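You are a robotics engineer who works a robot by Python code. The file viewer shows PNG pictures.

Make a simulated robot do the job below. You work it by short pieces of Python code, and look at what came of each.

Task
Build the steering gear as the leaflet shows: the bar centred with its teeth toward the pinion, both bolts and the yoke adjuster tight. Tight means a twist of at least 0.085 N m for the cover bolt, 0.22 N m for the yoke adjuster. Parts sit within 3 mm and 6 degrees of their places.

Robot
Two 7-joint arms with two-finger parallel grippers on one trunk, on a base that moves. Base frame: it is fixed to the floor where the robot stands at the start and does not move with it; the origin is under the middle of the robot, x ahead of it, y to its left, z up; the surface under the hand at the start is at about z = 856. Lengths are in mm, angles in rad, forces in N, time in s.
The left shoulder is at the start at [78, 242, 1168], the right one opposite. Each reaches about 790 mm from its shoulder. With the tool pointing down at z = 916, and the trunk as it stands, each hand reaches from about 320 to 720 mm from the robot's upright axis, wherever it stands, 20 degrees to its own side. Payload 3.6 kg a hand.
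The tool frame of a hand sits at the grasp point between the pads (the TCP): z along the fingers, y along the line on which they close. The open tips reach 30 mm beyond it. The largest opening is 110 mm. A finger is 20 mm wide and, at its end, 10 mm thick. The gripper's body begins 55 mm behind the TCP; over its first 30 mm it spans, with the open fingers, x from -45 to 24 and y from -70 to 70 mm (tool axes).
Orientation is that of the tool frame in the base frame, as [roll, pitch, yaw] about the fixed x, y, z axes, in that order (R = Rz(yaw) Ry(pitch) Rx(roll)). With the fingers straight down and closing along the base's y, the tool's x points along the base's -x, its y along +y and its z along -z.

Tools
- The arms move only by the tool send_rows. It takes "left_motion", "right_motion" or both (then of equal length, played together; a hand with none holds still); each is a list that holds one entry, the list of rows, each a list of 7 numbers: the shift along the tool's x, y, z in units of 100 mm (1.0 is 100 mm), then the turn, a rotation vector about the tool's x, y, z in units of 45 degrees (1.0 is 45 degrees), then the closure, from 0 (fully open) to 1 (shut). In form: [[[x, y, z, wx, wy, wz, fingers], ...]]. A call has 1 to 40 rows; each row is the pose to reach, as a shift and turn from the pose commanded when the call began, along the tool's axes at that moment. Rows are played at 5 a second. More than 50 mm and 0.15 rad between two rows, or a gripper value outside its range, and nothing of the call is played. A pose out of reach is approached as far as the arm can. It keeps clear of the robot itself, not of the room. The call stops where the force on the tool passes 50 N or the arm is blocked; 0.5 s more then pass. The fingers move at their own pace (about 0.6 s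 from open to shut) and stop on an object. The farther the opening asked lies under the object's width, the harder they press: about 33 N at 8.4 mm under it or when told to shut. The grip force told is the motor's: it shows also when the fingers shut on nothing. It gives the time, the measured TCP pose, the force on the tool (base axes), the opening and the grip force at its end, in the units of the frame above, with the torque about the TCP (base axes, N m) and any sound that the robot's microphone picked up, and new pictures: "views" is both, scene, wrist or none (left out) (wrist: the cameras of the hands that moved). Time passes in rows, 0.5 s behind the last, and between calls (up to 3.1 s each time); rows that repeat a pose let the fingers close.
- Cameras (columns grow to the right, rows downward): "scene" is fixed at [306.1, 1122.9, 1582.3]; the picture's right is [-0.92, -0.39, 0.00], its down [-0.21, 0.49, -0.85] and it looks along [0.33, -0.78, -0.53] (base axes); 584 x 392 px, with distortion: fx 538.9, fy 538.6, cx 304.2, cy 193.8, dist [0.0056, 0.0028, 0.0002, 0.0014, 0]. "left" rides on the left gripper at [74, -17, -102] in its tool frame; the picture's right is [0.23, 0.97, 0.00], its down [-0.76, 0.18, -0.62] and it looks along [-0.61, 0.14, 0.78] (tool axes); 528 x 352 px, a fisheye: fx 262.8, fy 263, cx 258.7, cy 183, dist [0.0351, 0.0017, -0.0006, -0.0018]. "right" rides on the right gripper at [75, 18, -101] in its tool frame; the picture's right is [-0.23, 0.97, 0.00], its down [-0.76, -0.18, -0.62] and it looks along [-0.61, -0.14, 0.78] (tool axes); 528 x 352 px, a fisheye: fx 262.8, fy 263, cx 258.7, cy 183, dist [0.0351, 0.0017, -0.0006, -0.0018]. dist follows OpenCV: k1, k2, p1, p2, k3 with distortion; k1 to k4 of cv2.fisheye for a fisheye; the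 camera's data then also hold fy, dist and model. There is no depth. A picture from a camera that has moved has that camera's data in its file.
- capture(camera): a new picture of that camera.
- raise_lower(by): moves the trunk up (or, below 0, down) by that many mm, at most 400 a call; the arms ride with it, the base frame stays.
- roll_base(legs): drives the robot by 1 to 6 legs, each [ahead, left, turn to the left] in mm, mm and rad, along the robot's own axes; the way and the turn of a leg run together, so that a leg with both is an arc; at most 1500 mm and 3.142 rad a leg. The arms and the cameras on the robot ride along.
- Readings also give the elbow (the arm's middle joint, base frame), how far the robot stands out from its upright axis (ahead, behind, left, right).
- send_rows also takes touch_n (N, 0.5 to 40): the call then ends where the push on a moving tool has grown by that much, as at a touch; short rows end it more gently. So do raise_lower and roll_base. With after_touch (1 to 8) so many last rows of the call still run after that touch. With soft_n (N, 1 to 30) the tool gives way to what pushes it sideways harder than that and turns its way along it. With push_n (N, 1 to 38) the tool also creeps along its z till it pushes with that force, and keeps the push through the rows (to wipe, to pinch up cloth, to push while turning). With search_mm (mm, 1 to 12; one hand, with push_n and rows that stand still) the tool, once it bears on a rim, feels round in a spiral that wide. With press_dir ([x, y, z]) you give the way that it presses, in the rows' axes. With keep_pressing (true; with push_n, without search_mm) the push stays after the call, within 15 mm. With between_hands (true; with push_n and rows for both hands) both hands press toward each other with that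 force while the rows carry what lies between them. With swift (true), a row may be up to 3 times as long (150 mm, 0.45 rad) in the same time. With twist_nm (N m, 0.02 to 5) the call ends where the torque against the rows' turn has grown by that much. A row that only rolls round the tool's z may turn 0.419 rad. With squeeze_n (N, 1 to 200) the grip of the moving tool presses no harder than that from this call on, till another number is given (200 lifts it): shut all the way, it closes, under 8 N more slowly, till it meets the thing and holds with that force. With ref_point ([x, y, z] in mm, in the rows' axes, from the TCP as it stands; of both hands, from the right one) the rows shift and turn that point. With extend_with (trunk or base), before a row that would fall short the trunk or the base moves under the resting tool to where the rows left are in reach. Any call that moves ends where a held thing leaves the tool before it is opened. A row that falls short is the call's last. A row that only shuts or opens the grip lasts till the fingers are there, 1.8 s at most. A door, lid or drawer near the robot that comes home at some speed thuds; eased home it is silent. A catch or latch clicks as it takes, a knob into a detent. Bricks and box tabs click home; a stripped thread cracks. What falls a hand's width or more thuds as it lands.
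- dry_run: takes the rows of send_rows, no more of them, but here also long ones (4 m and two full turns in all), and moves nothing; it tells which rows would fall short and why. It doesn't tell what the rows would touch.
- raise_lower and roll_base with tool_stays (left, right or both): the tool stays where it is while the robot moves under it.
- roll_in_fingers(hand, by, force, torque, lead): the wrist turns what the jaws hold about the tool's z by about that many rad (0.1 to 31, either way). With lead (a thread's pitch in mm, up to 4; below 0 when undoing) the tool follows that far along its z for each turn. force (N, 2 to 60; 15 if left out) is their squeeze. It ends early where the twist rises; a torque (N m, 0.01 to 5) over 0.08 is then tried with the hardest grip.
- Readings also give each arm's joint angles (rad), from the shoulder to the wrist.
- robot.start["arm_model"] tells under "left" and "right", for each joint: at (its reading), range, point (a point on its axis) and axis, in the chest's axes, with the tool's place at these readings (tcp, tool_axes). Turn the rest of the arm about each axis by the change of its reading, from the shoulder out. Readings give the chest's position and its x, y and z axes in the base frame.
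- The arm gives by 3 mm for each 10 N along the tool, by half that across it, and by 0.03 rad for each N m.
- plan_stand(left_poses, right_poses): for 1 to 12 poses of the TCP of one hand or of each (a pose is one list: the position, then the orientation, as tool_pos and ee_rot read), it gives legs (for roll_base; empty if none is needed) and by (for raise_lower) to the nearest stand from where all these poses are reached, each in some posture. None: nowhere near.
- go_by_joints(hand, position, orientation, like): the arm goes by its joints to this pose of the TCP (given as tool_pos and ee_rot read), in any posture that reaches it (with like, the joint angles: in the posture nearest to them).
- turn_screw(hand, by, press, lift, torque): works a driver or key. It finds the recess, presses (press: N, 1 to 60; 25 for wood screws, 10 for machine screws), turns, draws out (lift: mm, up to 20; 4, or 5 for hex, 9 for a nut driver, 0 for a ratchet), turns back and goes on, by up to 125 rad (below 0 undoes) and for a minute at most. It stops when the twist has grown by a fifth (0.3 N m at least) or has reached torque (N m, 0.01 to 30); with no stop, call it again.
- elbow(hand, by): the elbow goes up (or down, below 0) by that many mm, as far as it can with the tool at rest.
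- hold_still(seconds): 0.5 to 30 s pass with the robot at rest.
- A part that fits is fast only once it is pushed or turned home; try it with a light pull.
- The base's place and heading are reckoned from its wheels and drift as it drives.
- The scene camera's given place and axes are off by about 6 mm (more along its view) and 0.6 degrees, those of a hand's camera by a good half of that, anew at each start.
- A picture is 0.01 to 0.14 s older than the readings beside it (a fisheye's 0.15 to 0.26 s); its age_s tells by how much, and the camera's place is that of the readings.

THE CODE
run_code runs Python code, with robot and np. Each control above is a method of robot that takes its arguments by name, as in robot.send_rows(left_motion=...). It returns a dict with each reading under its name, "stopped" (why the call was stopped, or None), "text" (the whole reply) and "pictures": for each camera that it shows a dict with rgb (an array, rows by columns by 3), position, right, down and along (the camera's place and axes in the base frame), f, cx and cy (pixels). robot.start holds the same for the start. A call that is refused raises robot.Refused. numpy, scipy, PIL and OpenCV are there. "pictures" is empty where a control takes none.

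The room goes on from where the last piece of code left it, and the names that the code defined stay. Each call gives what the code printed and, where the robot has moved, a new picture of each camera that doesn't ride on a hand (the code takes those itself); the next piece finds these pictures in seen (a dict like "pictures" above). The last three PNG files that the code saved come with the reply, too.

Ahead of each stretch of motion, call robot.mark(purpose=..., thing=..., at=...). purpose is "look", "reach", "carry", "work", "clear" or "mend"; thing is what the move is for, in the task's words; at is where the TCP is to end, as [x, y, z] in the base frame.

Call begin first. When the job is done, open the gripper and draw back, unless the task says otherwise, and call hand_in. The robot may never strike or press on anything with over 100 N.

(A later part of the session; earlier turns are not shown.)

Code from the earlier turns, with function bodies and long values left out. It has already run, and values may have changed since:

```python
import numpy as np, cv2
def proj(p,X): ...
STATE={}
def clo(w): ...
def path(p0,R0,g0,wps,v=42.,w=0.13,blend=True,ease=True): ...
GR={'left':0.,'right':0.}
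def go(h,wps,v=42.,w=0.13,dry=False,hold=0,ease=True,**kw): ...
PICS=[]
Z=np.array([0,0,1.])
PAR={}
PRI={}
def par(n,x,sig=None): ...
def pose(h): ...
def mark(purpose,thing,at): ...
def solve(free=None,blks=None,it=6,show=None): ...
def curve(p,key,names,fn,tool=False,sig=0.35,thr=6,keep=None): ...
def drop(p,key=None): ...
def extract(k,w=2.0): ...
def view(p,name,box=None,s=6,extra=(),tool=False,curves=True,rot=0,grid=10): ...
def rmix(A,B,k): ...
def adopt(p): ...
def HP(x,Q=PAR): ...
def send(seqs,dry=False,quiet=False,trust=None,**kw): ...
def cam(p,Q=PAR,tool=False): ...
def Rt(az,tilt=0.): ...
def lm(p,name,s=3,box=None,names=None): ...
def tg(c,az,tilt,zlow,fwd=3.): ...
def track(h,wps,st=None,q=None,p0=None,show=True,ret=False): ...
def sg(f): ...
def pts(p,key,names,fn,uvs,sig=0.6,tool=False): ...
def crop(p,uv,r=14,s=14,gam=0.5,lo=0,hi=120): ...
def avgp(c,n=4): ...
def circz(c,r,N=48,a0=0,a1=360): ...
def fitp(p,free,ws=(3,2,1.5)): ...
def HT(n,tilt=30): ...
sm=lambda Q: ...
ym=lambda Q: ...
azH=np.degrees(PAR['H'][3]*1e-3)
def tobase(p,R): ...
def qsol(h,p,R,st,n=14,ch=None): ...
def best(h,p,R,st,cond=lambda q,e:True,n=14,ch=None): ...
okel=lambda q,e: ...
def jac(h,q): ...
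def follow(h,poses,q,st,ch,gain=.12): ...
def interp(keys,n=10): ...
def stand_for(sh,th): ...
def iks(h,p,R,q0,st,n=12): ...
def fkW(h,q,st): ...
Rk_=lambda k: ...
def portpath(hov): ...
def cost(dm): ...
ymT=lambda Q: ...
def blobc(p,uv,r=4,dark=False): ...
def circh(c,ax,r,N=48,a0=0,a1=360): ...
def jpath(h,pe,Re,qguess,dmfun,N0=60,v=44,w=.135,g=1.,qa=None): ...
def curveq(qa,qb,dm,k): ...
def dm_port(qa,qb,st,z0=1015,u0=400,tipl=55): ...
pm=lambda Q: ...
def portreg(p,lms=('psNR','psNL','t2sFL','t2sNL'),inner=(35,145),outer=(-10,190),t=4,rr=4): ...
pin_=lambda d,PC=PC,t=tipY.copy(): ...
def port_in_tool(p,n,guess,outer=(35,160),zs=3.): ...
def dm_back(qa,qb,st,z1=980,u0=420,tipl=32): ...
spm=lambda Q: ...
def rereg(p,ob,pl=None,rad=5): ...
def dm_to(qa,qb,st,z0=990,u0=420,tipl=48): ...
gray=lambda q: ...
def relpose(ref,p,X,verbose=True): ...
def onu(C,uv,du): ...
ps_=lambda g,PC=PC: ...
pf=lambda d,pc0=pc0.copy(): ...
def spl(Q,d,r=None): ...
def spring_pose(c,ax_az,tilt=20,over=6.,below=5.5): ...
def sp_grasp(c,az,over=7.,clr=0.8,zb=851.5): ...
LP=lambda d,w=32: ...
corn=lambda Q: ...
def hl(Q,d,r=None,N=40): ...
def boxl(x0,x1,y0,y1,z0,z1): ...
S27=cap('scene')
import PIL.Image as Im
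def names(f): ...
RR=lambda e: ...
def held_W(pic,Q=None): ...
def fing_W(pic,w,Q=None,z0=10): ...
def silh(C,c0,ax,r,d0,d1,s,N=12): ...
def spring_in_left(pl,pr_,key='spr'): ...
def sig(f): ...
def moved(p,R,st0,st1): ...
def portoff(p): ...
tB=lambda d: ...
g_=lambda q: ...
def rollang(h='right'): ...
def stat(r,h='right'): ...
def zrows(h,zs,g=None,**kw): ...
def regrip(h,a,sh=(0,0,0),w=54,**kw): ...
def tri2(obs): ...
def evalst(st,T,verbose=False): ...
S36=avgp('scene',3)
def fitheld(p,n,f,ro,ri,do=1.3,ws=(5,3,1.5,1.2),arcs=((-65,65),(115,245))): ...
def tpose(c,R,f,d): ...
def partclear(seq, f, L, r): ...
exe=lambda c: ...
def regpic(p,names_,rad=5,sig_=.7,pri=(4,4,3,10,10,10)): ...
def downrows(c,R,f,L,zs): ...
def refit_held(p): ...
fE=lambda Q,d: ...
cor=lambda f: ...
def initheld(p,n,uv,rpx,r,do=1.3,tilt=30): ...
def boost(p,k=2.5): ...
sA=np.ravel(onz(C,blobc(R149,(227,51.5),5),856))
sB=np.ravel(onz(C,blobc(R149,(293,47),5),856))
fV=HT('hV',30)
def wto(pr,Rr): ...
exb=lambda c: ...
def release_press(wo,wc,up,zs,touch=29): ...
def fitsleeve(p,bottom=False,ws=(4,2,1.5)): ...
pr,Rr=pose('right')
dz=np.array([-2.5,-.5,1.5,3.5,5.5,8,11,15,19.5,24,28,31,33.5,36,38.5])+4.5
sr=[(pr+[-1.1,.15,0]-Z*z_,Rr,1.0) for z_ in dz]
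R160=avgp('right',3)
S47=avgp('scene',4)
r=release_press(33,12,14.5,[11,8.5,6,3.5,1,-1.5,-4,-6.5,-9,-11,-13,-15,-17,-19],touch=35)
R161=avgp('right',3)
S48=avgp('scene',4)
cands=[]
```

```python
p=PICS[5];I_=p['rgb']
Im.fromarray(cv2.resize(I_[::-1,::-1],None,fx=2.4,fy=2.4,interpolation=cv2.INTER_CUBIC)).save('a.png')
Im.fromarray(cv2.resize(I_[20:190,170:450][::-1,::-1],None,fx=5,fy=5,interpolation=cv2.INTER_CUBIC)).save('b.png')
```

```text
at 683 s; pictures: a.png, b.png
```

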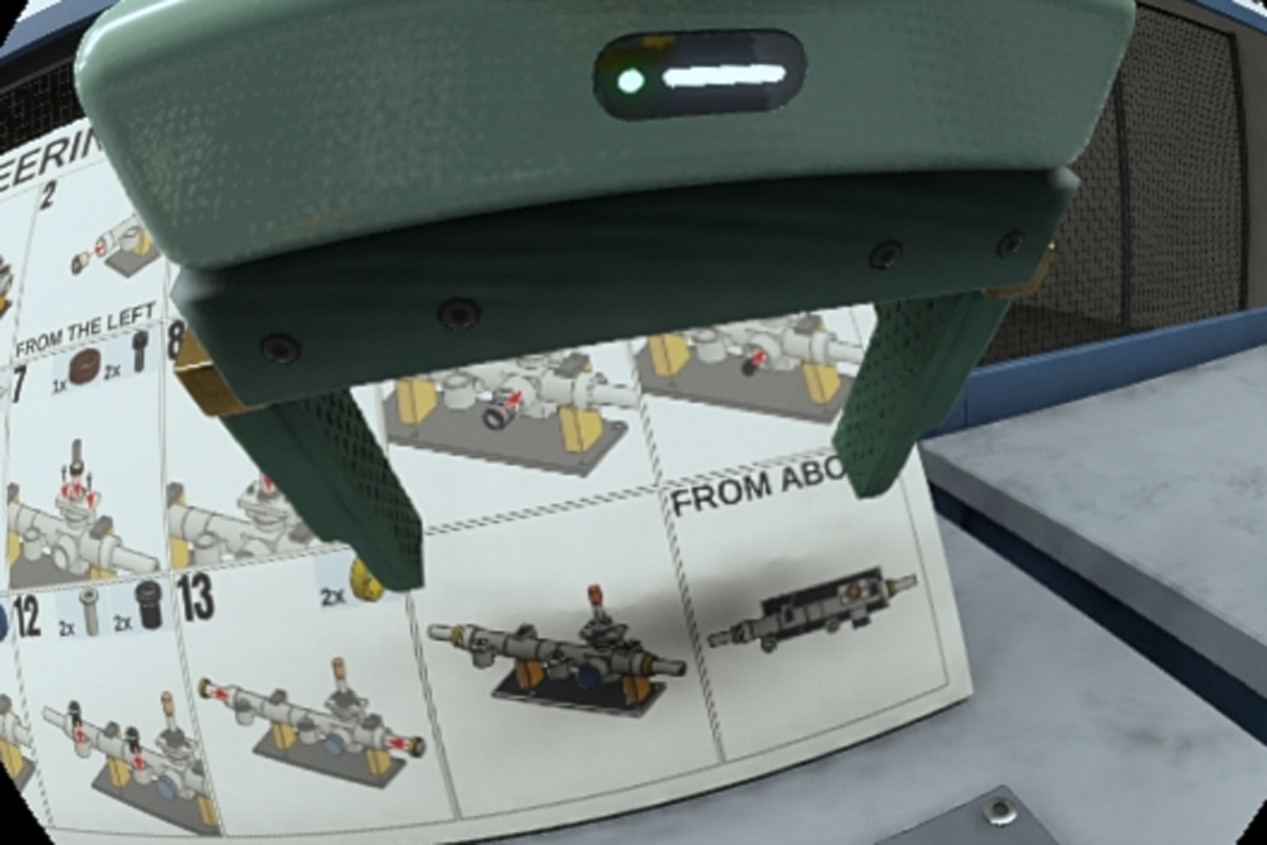

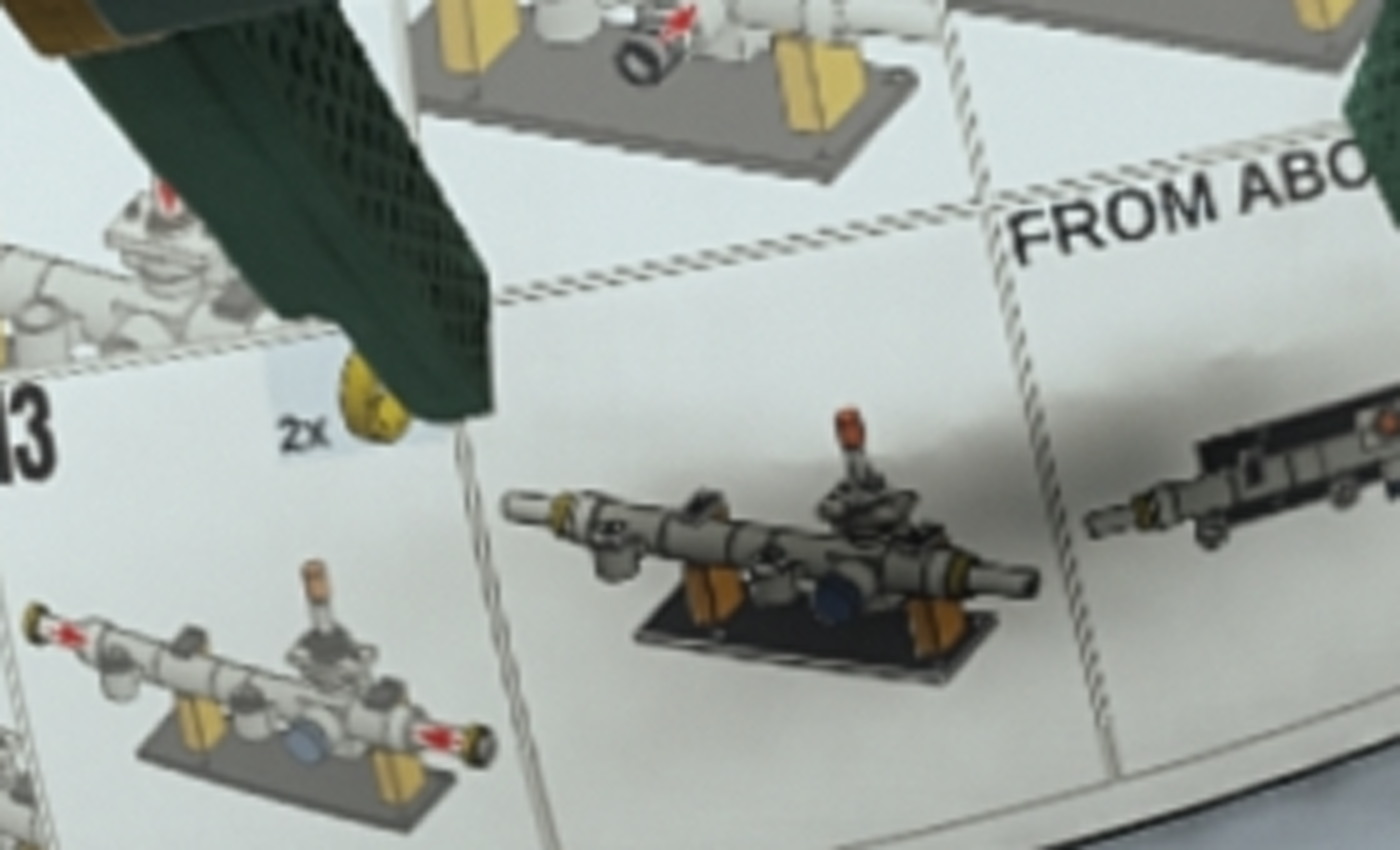

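```python
print(PAR['yel1'],PAR['yel2'],PAR['ryel1'],PAR['ryel2'],HP([0,-94.1,0]),HP([0,-174.8,0]),HP([0,375.2,0]),HP([0,302.4,0]))
BV=(HP([0,100,0])-HP([0,0,0]))/100
pr,Rr=pose('right')
g54=clo(54)
gy2,Ry2=tg(PAR['yel2'],-65,45,856.6,.5);hy2=gy2+Z*48
wr=[(pr+Z*25+[-10,-12,0],Rr,clo(18)),(np.array([362,630,1047.]),Rt(35,26),clo(26)),(np.array([380,510,1044.]),Rt(12,17),clo(36)),(np.array([448,380,1035.]),Rt(-8,8),clo(46)),(np.array([530,130,1000.]),Rt(-38,18),g54),(hy2,Ry2,g54)]
q1=track('right',[(w_[0],w_[1],0) for w_ in wr]+[(gy2,Ry2,0)])
par('hY2',np.r_[Ry2.T@(PAR['yel2'][:3]-gy2),0,0],[2,2,2,.01,.01]);fYr=HT('hY2',45);print(PAR['hY2'])
RRr=Rt(-90+azH,-45);LY=13.4
rp=lambda dv,dz=0:tpose(HP([0,dv,dz]),RRr,fYr,LY)
wr2=[(gy2+Z*45,Ry2,0),(np.array([530,30,965.]),Rt(-78,5),0),(rp(-250,15),Rt(-88,-35),0),(rp(-195),RRr,0),(rp(-94.1),RRr,0)]
q2=track('right',wr2,q=q1,p0=(gy2,Ry2))
gy1,Ry1=tg(PAR['yel1'],55,45,856.6,.5)
wr3=[(rp(-195),RRr,0),(np.array([500,250,1000.]),Rt(-30,-10),0),(gy1+Z*48,Ry1,0),(gy1,Ry1,0)]
q3=track('right',wr3,q=q2,p0=(rp(-94.1),RRr))
```

```text
[579.88 266.74 868.18] [ 567.03 -161.31  867.56] [20.01 12.63] [19.93 12.62] [453.   429.46 945.42] [454.06 348.77 945.42] [446.82 898.72 945.42] [447.78 825.93 945.42]
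[ 386.  740. 1030.] margin (0.27, 2, 0.0) q [ 1.47 -0.13 -1.12  1.34  1.41 -2.01 -1.6 ] elbow [ 374.  399. 1096.] (69, 'fore', 'pinion')
[ 362.  630. 1047.] margin (0.35, 2, 0.0) q [ 1.79  0.17 -1.46  1.8   1.88 -2.04 -0.95] elbow [ 430.  329. 1184.] (72, 'fore', 'pinion')
[ 380.  510. 1044.] margin (0.45, 4, 0.0) q [ 1.98  0.46 -1.62  2.06  2.16 -1.98 -0.58] elbow [ 451.  238. 1234.] (62, 'cam', 'pinion')
[ 448.  380. 1035.] margin (0.36, 4, 0.0) q [ 1.96  0.92 -1.62  2.15  2.29 -2.02 -0.59] elbow [ 444.   96. 1209.] (40, 'palm', 'pinion')
[ 530.  130. 1000.] margin (0.27, 4, 0.0) q [ 1.35  1.62 -1.13  2.16  1.97 -2.02 -0.76] elbow [ 319.  -72. 1172.] (80, 'palm', 'pinion')
[ 561. -148.  933.] margin (0.36, 4, 0.0) q [ 0.87  1.89 -1.3   1.76  1.22 -1.34 -0.78] elbow [ 269.  -92. 1223.] (98, 'palm', 'bench')
[ 561. -148.  885.] margin (0.72, 2, 0.0) q [ 0.65  1.81 -1.23  1.7   1.13 -1.23 -0.68] elbow [ 294.  -83. 1210.] (50, 'palm', 'bench')
[-1.7 -0.  22.4  0.   0. ]
[ 561. -148.  930.] margin (0.68, 2, 0.0) q [ 0.83  1.89 -1.27  1.76  1.22 -1.33 -0.77] elbow [ 272.  -90. 1225.] (73, 'palm', 'bench')
[530.  30. 965.] margin (0.65, 4, 0.0) q [ 0.92  1.84 -0.97  1.87  2.11 -1.63 -0.67] elbow [ 279.  -88. 1220.] (103, 'palm', 'bench')
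[455. 243. 975.] margin (0.28, 4, 0.0) q [ 1.16  1.77 -1.19  2.23  2.25 -1.03 -0.51] elbow [ 286.  -89. 1192.] (130, 'palm', 'bar')
[455. 298. 960.] margin (0.28, 4, 0.0) q [ 0.97  1.66 -1.1   2.23  2.17 -0.74 -0.58] elbow [ 314.  -75. 1175.] (79, 'palm', 'bar')
[453. 399. 960.] margin (0.27, 4, 0.0) q [ 0.77  1.22 -0.72  2.21  1.77 -1.06  0.01] elbow [ 371.  -11. 1074.] (24, 'palm', 'bar')
[455. 298. 960.] margin (0.27, 4, 0.0) q [ 0.49  1.7  -0.66  2.23  2.22 -0.66 -0.66] elbow [ 319.  -70. 1194.] (29, 'palm', 'bar')
[ 500.  250. 1000.] margin (0.31, 4, 0.0) q [ 1.36  1.32 -1.06  1.96  2.45 -2.13 -0.71] elbow [ 385.  -13. 1140.] (84, 'palm', 'bar')
[571. 255. 933.] margin (0.1, 7, 0.0) q [ 0.34  1.64 -0.55  2.05  1.49 -0.49 -2.91] elbow [ 327.  -66. 1173.] (73, 'palm', 'bar')
[571. 255. 885.] margin (0.09, 7, 0.0) q [ 0.3   1.52 -0.59  1.99  1.35 -0.45 -2.91] elbow [ 330.  -63. 1137.] (50, 'palm', 'bench')
at 683 s; pictures: none, as the robot has not moved
```

```python
sr=path(pr,Rr,GR['right'],wr,v=48);print(len(sr),partclear(sr,fE,0,10))
rr=go('right',wr+[(gy2,Ry2,g54)],v=48,dry=True)
assert 'every row' in rr['text']
wr[-1]=(hy2+[4,2,-4],Ry2,g54)   # readings were biased at the far eye
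mark('reach','yellow ring',gy2)
r=go('right',wr,v=48,hold=1)
R162=avgp('right',4)
lm(R162,'a.png',2,names=['t1sNR','t1sFR','yel2','pegB','pegA'])
exy=lambda c:[circz(c,14),circz(c,18.7),circz(c-Z*1.3,20),circz(c-Z*1.3,12.7),circz(c-Z*12,12.7)]
view(R162,'b.png',(220,95,310,185),10,extra=exy(PAR['yel2'][:3]),curves=False)
```

```text
23 [(31, 6), (32, 6), (61, 8), (54, 8), (50, 7), (45, 4), (45, 4), (33, 7), (27, 7), (36, 3), (40, 2), (46, 2), (76, 2), (117, 2), (154, 2), (187, 2), (216, 2), (250, 2), (286, 2), (325, 2), (365, 2), (397, 2), (412, 2)]
every row is in reach
  [right] read [ 563.68 -148.08  930.62] est [ 564.49 -146.66  929.21] miss [-1.23 -2.    2.03] [-0.22  0.11  0.01] F [-0.61  0.2   0.1 ]
t 689.0 stopped: None
  right F [-0.61  0.2   0.1 ] T [ 0.01 -0.03  0.01] w 54.3 gf 0.1 q [ 1.27  1.86 -1.56  1.76  1.2  -1.48 -0.83]
at 689 s; pictures: scene, a.png, b.png
```

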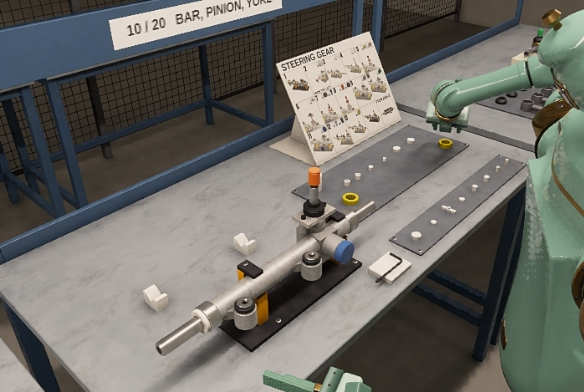

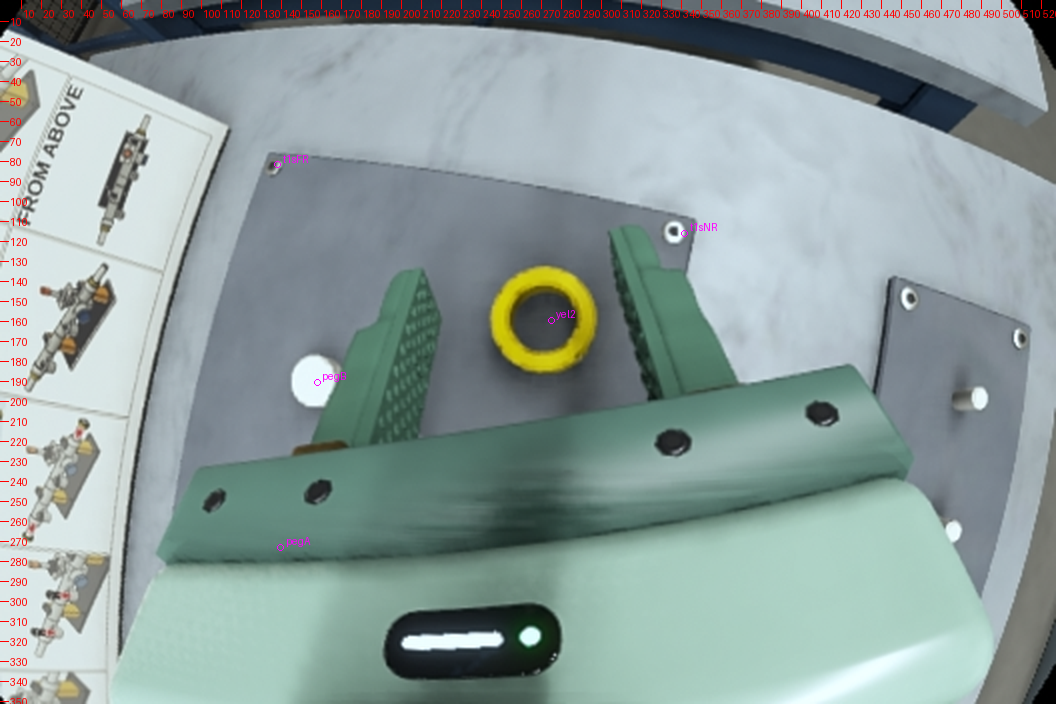

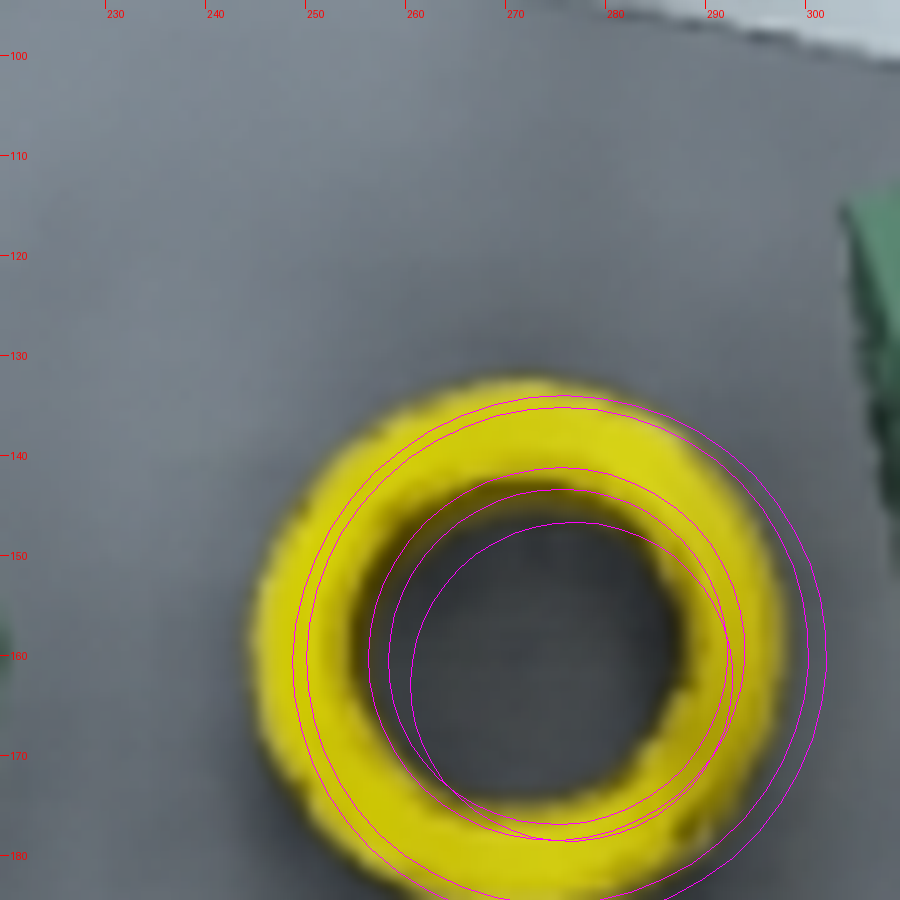

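```python
e_='e%d'%R162['id'];PRI[e_][1][:]=[4,4,4,8,8,8]
pts(R162,'reg',[],lambda Q:[Q['t1sFR'][:3],Q['t1sNR'][:3],sA,sB,Q['pegB'][:3],Q['yel2'][:3]],[blobc(R162,(137,83.5),4),blobc(R162,(337,116),6),(454.8,148.7),(510.3,169),(157.3,190.3),(271,158.5)],.8);solve([e_]);print(PAR[e_])
par('yl2',PAR['yel2'][:3].copy(),[2,2,.7]);par('yD',[20,12.7,13.2],[.4,.4,1])
curve(R162,'yo',['yl2','yD'],lambda Q,C:circz(Q['yl2']-Z*1.3,Q['yD'][0],30,-150,30))
curve(R162,'yi',['yl2','yD'],lambda Q,C:circz(Q['yl2']-Z*1.3,Q['yD'][1],16,120,230))
curve(R162,'yb',['yl2','yD'],lambda Q,C:circz(Q['yl2']-Z*(Q['yD'][2]-1.3),Q['yD'][1],16,-80,30))
fitp(R162,['yl2','yD'],ws=(2,1.5))
view(R162,'b.png',(235,120,310,195),11)
adopt(R162)
gy2,Ry2=tg(PAR['yl2'],-65,45,857.2,.3)
pr,Rr=pose('right');g52=clo(52)
sr=path(pr,Rr,GR['right'],[(gy2+Z*16,Ry2,g52),(gy2,Ry2,g52)],v=13);sr+=[sr[-1]]
r=send({'right':sr})
R163=avgp('right',4)
PAR['hY2'][:]=np.r_[Ry2.T@(PAR['yl2']-gy2),0,0];PRI['hY2'][0][:]=PAR['hY2'];print(PAR['hY2'])
exr=lambda:[fYr(PAR,1.3,20),fYr(PAR,1.3,12.7),fYr(PAR,11.9,12.7)]
view(R163,'a.png',(210,95,320,195),8,extra=exr(),tool=True,curves=False)
```

```text
[ -3.95  -0.22   2.06   0.52 -10.07   1.72]
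{'yl2': array([ 567.4 , -161.92,  867.63]), 'yD': array([20.02, 12.95, 12.98])}
  [right] read [ 564.48 -149.93  884.52] est [ 561.61 -148.94  885.13] miss [ 3.15 -1.21 -0.68] [ 0.17  0.5  -0.02] F [ 0.07 -0.19  0.5 ]
t 690.5 stopped: None
  right F [ 0.07 -0.19  0.5 ] T [ 0.03 -0.03 -0.03] w 52.2 gf 0.0 q [ 1.21  1.79 -1.64  1.69  1.12 -1.36 -0.77]
[-2.21 -0.   22.64  0.    0.  ]
at 691 s; pictures: scene, b.png, a.png
```

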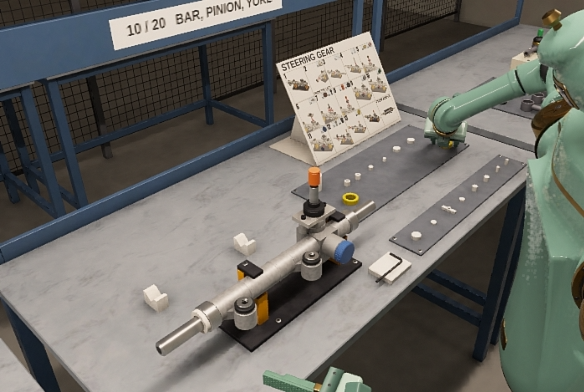

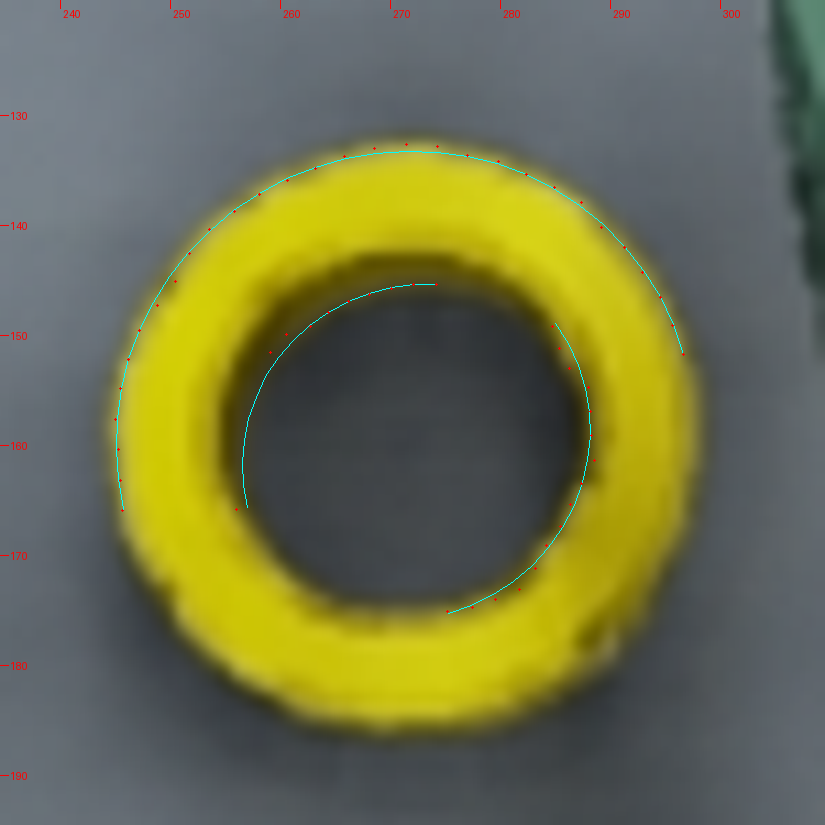

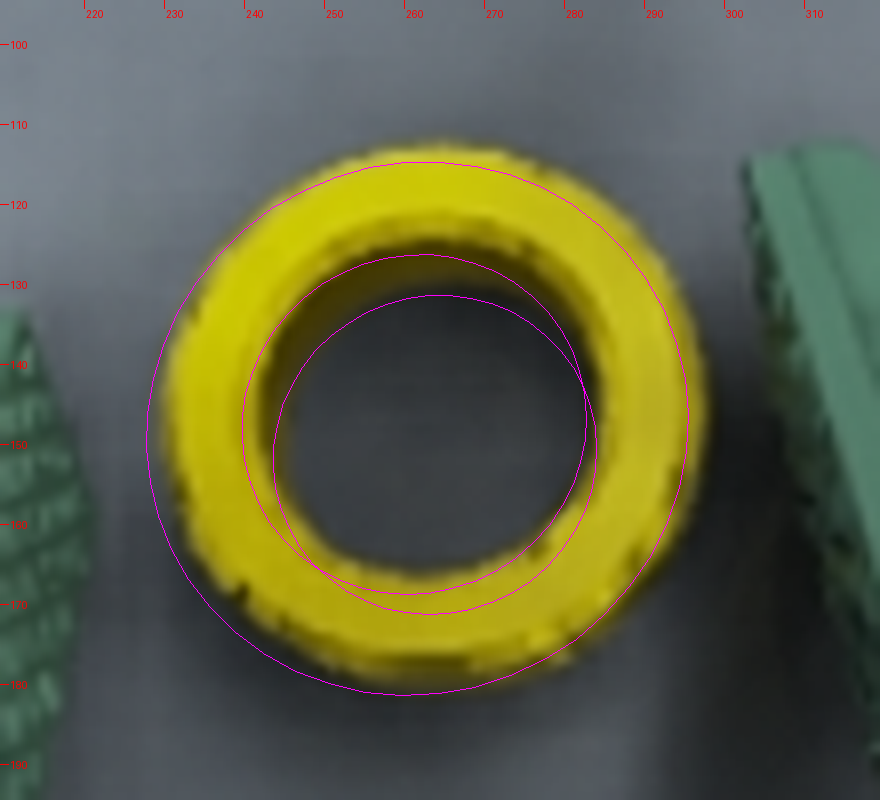

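```python
pr,Rr=pose('right');pg=pr+Rr@[.5,.9,.5]
r=send({'right':[(pg,Rr,1.0)]})
R164=avgp('right',4)
PAR['hY2'][:3]+=[.4,0,.4];PRI['hY2'][0][:]=PAR['hY2'];PRI['hY2'][1][:]=[2,1,1.5,.01,.01]
def fitring(p,ws=(3,2,1.5),tilt=False):
    curve(p,'ho',['hY2'],lambda Q,C:fYr(Q,1.3,20.02,24,-70,60),tool=True)
    curve(p,'hi',['hY2'],lambda Q,C:fYr(Q,1.3,12.95,20,80,215),tool=True)
    curve(p,'hb',['hY2'],lambda Q,C:fYr(Q,11.7,12.95,20,-100,30),tool=True)
    for w_ in ws:
        for k in ('ho','hi','hb'): extract((p['id'],k),w_)
        solve(['hY2'])
    print(PAR['hY2'])
fitring(R164);view(R164,'a.png',(215,100,310,190),9,tool=True)
assert 37<STATE['right_width']<41
LY=13.0
pr,Rr=pose('right')
wr=[(pr+Z*40,Rt(-66,42),None),(np.array([530,30,965.]),Rt(-78,5),None),(rp(-250,15),Rt(-88,-35),None),(rp(-191),RRr,None)]
sr=path(pr,Rr,1.0,wr,v=44);print(len(sr),partclear(sr,fYr,LY,20))
rr=go('right',wr+[(rp(-94.1),RRr,None)],v=44,dry=True)
```

```text
[right] read [ 563.28 -152.27  883.92] est [ 561.1  -149.96  885.13] miss [ 2.11 -2.38 -1.21] [ 0.09  0.07 -0.25] F [ 1.59 -0.25  3.9 ]
t 691.9 stopped: None
  right F [ 1.59 -0.25  3.9 ] T [-0.02 -0.07  0.  ] w 37.7 gf 33.1 q [ 1.21  1.79 -1.64  1.68  1.12 -1.35 -0.76]
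[-1.07 -0.19 23.72 -0.   -0.  ]
15 [(414, 2), (403, 2), (380, 2), (358, 2), (336, 2), (313, 2), (288, 2), (245, 2), (203, 2), (161, 2), (120, 2), (79, 2), (38, 2), (5, 2), (-10, 2)]
every row is in reach
at 692 s; pictures: scene, a.png
```

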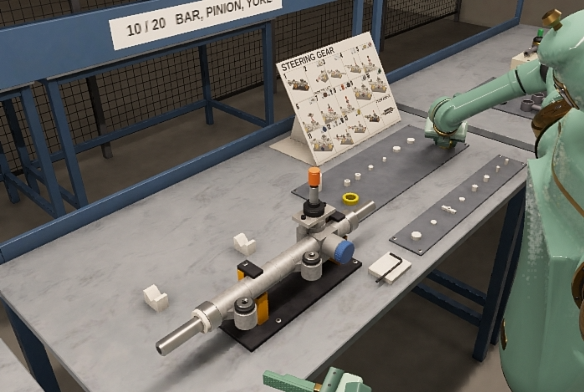

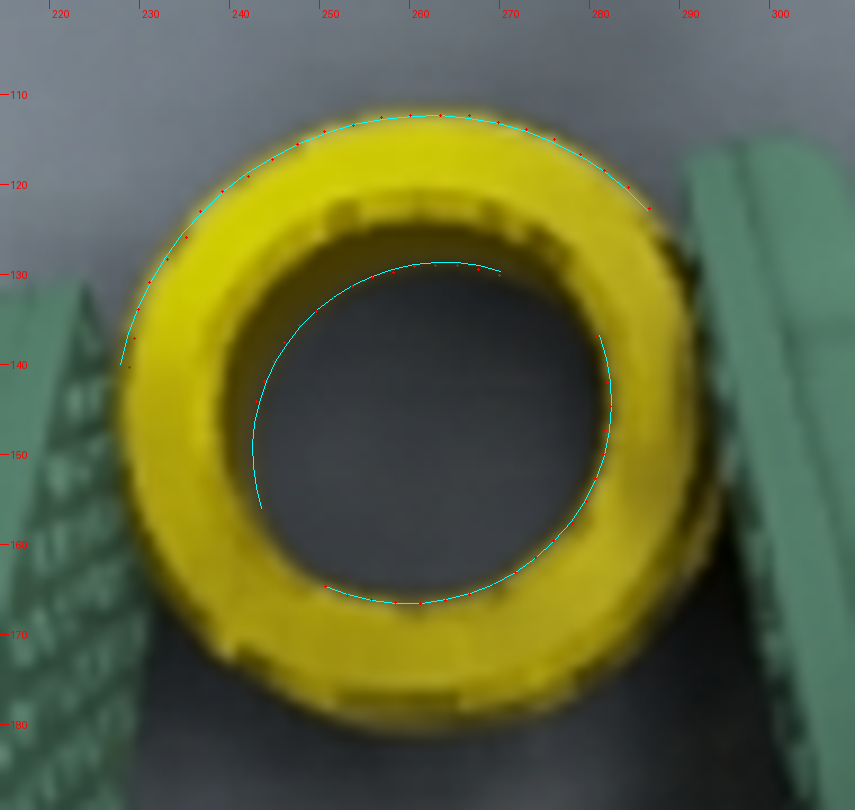

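```python
mark('carry','yellow ring',rp(-94.1))
r=go('right',wr,v=44,hold=1)
R165=avgp('right',4);S49=avgp('scene',4)
lm(R165,'a.png',2,names=['psNR','psFR','psNL','psFL','t2sFL','t2sNL','t1sNL','yel1','csR'])
exbar=[circh(HP([0,-174.8,0]),BV,11.3),circh(HP([0,-173.6,0]),BV,12.5),circh(HP([0,-94.1+1.3,0]),BV,23)]
view(R165,'b.png',(205,90,320,215),8,extra=exbar,curves=False)
Im.fromarray(crop(S49,(368,205),34,12,.7,0,230)).save('c.png')
```

```text
[right] read [458.53 301.95 959.8 ] est [455.7  302.01 960.94] miss [ 4.03 -0.22 -1.64] [-0.25  0.24 -0.05] F [-0.38 -0.68  0.6 ]
t 695.3 stopped: None
  right F [-0.38 -0.68  0.6 ] T [0.02 0.02 0.  ] w 37.7 gf 33.0 q [ 1.44  1.62 -1.55  2.21  2.12 -0.79 -0.52]
at 695 s; pictures: scene, a.png, b.png, c.png
```

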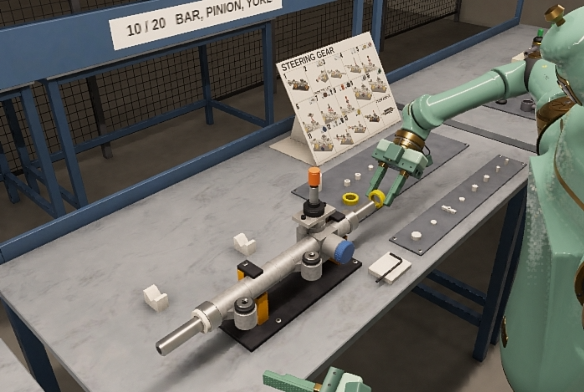

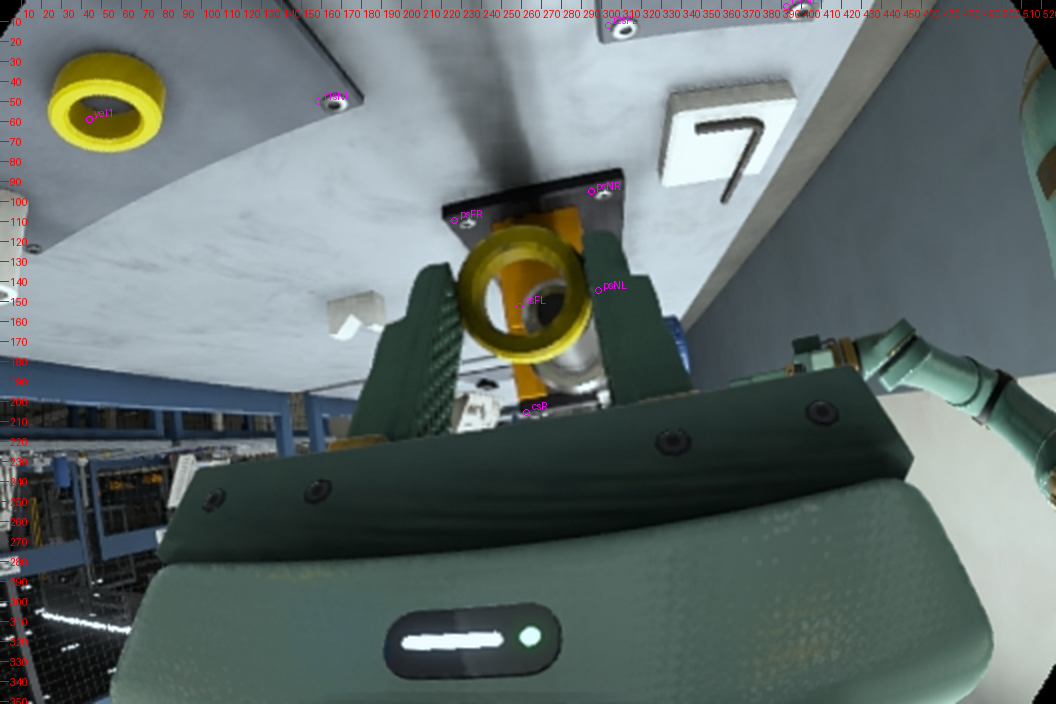

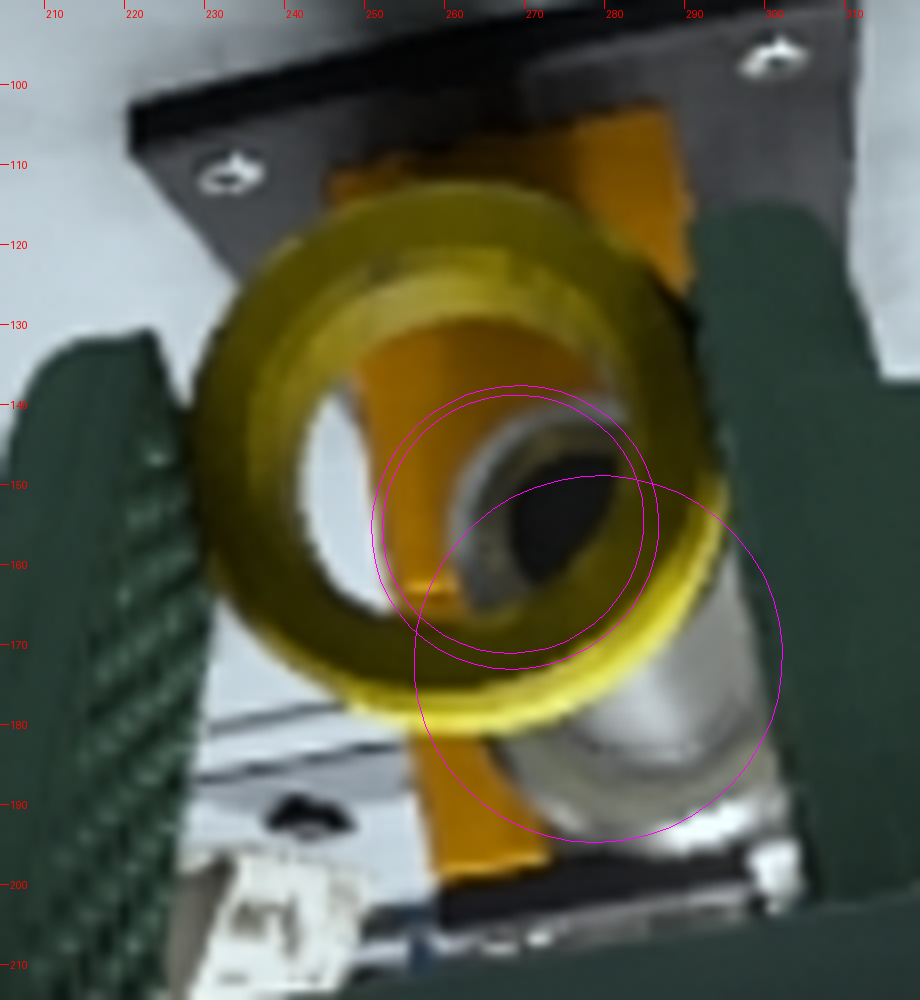

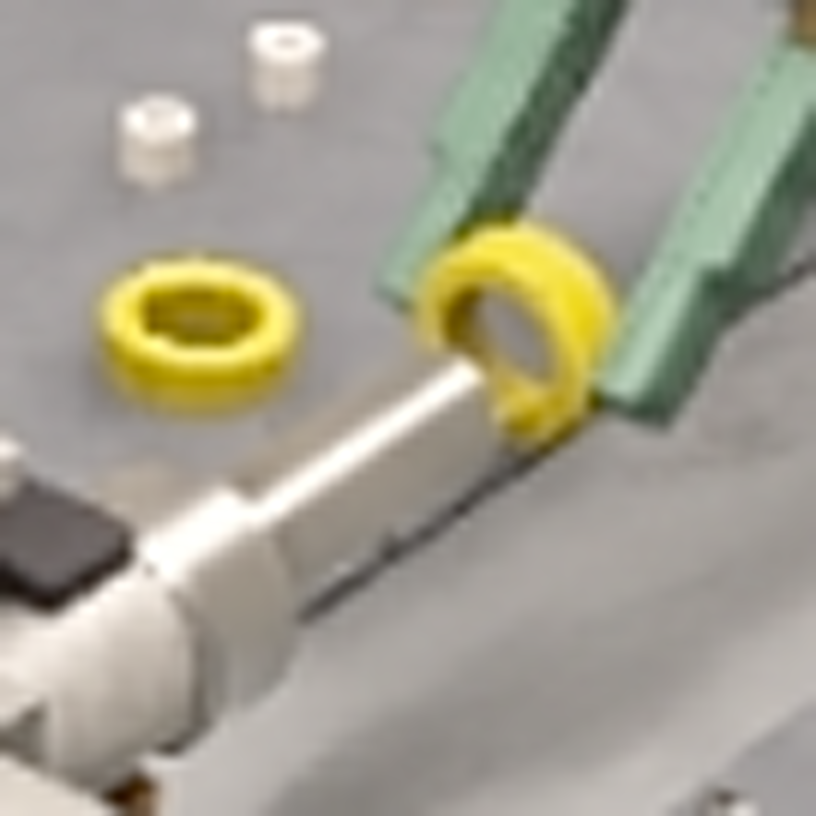

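```python
e_='e%d'%R165['id'];PRI[e_][1][:]=[7,7,5,10,10,10]
uv_={'psNR':(301.2,96.5),'psFR':(233.3,111.3),'t1sNL':(167,52),'t2sFL':(312.5,15),'yel1':(53,58.3),'t1sFL':(16.7,124)}
pts(R165,'reg',[],lambda Q,ns=list(uv_):[Q[n_][:3] for n_ in ns],list(uv_.values()),.8);solve([e_]);print(PAR[e_],(np.array(list(uv_.values()))-proj(cam(R165,PAR,False),np.array([PAR[n_][:3] for n_ in uv_]))).round(1).tolist())
view(R165,'b.png',(240,120,320,205),11,extra=exbar+[circh(HP([0,-174.8,0]),BV,6.5)],curves=False)
drop(R164);fitring(R165,ws=(2,1.5));view(R165,'a.png',(215,100,310,190),9,tool=True)
```

```text
[ 6.29 -2.13 -1.55 -2.96  0.01  4.04] [[0.6, -0.6], [0.9, 0.4], [-0.7, 1.0], [-0.4, -0.3], [1.1, -0.1], [-1.6, -0.5]]
[-0.75 -0.18 22.94  0.   -0.  ]
at 695 s; pictures: b.png, a.png
```

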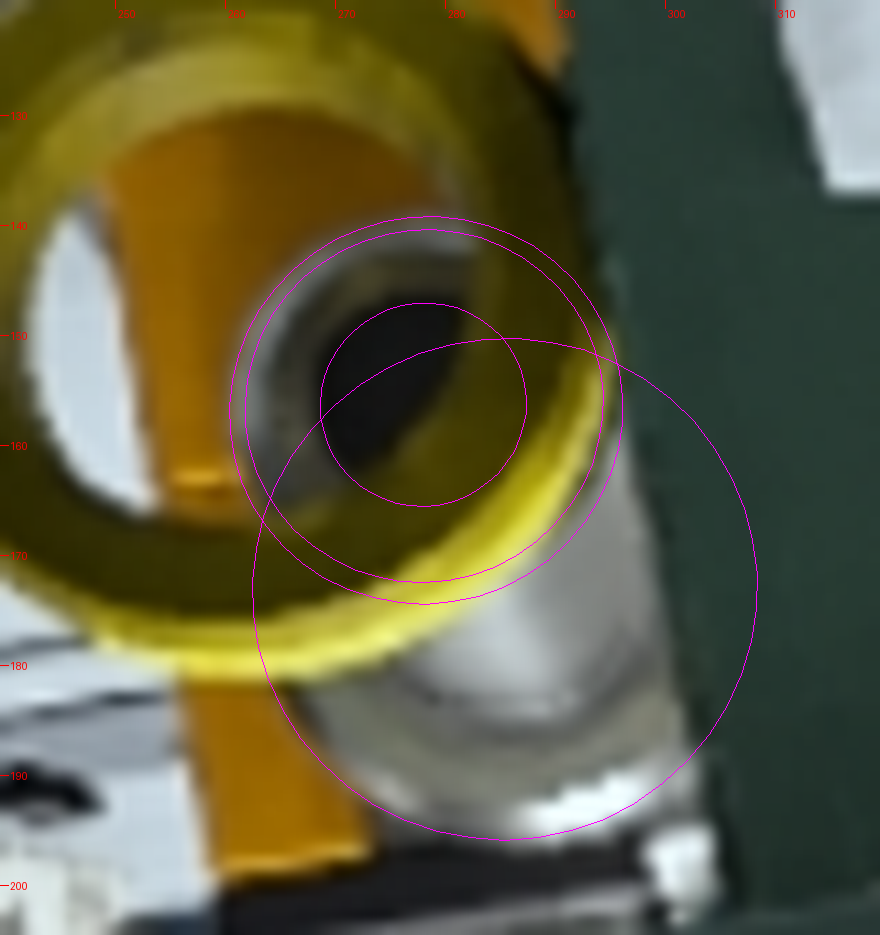

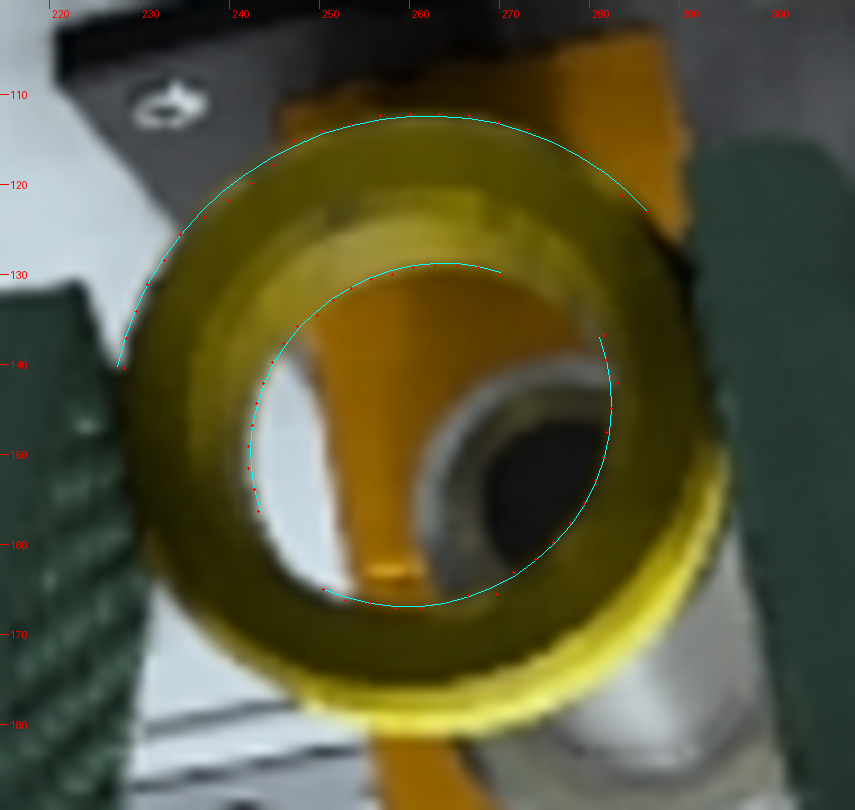

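```python
adopt(R165);pr,Rr=pose('right')
print(pr+Rr@fYr(PAR,LY)-HP([0,-174.8,0]))
t0=rp(-179.5,-.2)
sr=[(pr+(t0-pr)*k_,rmix(Rr,RRr,k_),1.0) for k_ in (.35,.8,1,1)]
r=send({'right':sr})
R166=avgp('right',4)
e_='e%d'%R166['id'];PRI[e_][1][:]=[2,1,2,3,3,3]
view(R166,'b.png',(225,105,310,205),10,extra=exbar+[circh(HP([0,-174.8,0]),BV,7)],curves=False)
lm(R166,'a.png',2,names=['psNR','psFR','t2sFL','t2sNL','t1sNL','yel1','t1sFL'])
```

```text
[  7.57 -19.23  -1.88]
  [right] read [452.54 315.59 961.22] est [454.16 314.45 960.93] miss [-1.76  1.33  0.32] [ 0.32  0.1  -0.23] F [-0.37 -0.14  0.  ]
t 696.2 stopped: None
  right F [-0.37 -0.14  0.  ] T [ 0.    0.   -0.01] w 37.7 gf 32.8 q [ 1.43  1.59 -1.54  2.24  2.05 -0.76 -0.45]
at 696 s; pictures: scene, b.png, a.png
```

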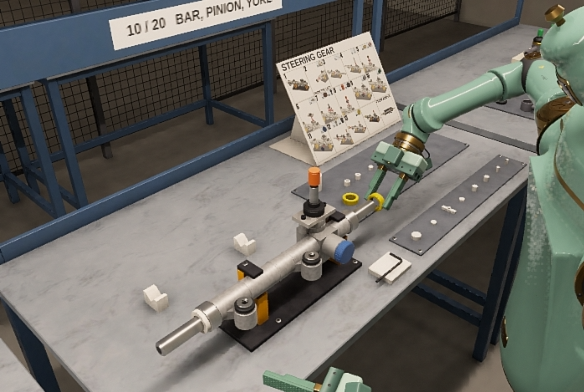

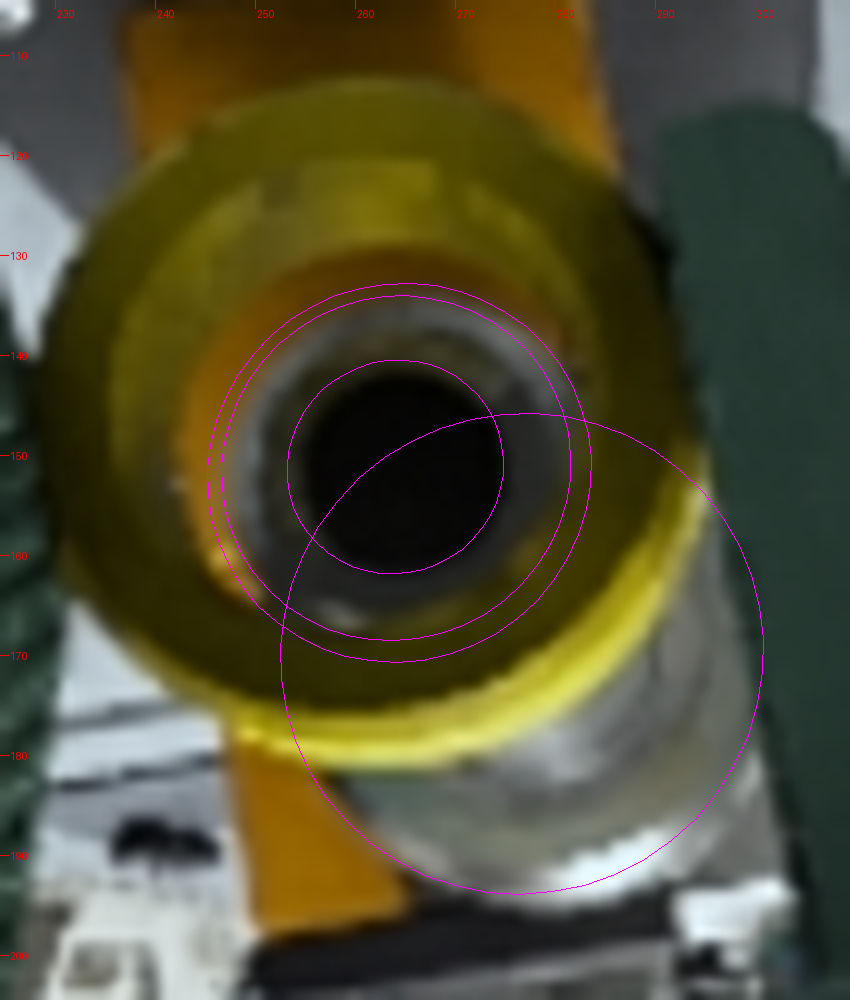

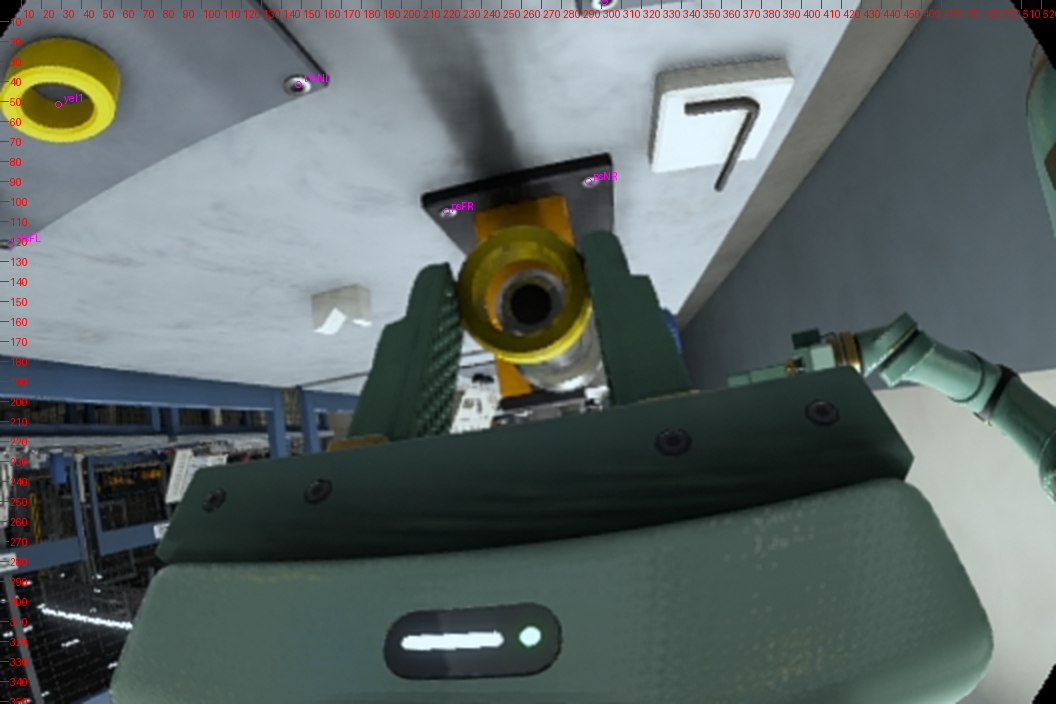

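```python
S50=avgp('scene',6)
def bartip_shift(a,b,uv=(163,347),r=9):
    ga,gb=[cv2.cvtColor(q['rgb'],cv2.COLOR_RGB2GRAY) for q in (a,b)]
    u1,st_,_=cv2.calcOpticalFlowPyrLK(ga,gb,np.float32([uv]),None,winSize=(2*r+1,2*r+1),maxLevel=1)
    C=cam(a,PAR,False);J=(proj(C,HP([0,376.2,0]))-proj(C,HP([0,375.2,0])))[0]
    return float((u1[0]-uv)@J/(J@J))
print('bar shift since before the adjuster',bartip_shift(S27,S50),'since S36',bartip_shift(S36,S50))
pr,Rr=pose('right')
dd=[1.5,3.5,5.5,7.5,9.5,12,15,19,23.5,28]
sr=[(pr+np.array([-.55,0,.4])+BV*d_,Rr,1.0) for d_ in dd]
mark('work','yellow ring',rp(-94.1))
r=send({'right':sr},touch_n=7)
R167=avgp('right',3);S51=avgp('scene',6)
print('moved',(pose('right')[0]-pr)@BV,'bar shift',bartip_shift(S50,S51))
view(R167,'b.png',(205,80,320,205),8,extra=exr(),tool=True,curves=False)
Im.fromarray(crop(S51,(364,208),30,14,.7,0,230)).save('c.png')
```

```text
bar shift since before the adjuster 0.008246686093821507 since S36 0.006944818633799779
  [right] read [451.59 344.22 960.88] est [453.24 342.44 961.33] miss [-1.59  1.83 -0.46] [ 0.14  0.04 -0.22] F [ 2.3  -1.27 -1.2 ]
t 698.6 stopped: None
  right F [ 2.3  -1.27 -1.2 ] T [-0.    0.01 -0.01] w 37.7 gf 33.5 q [ 1.43  1.5  -1.52  2.25  1.93 -0.75 -0.29]
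moved 28.007241516093437 bar shift 0.16777581124733376
at 699 s; pictures: scene, b.png, c.png
```

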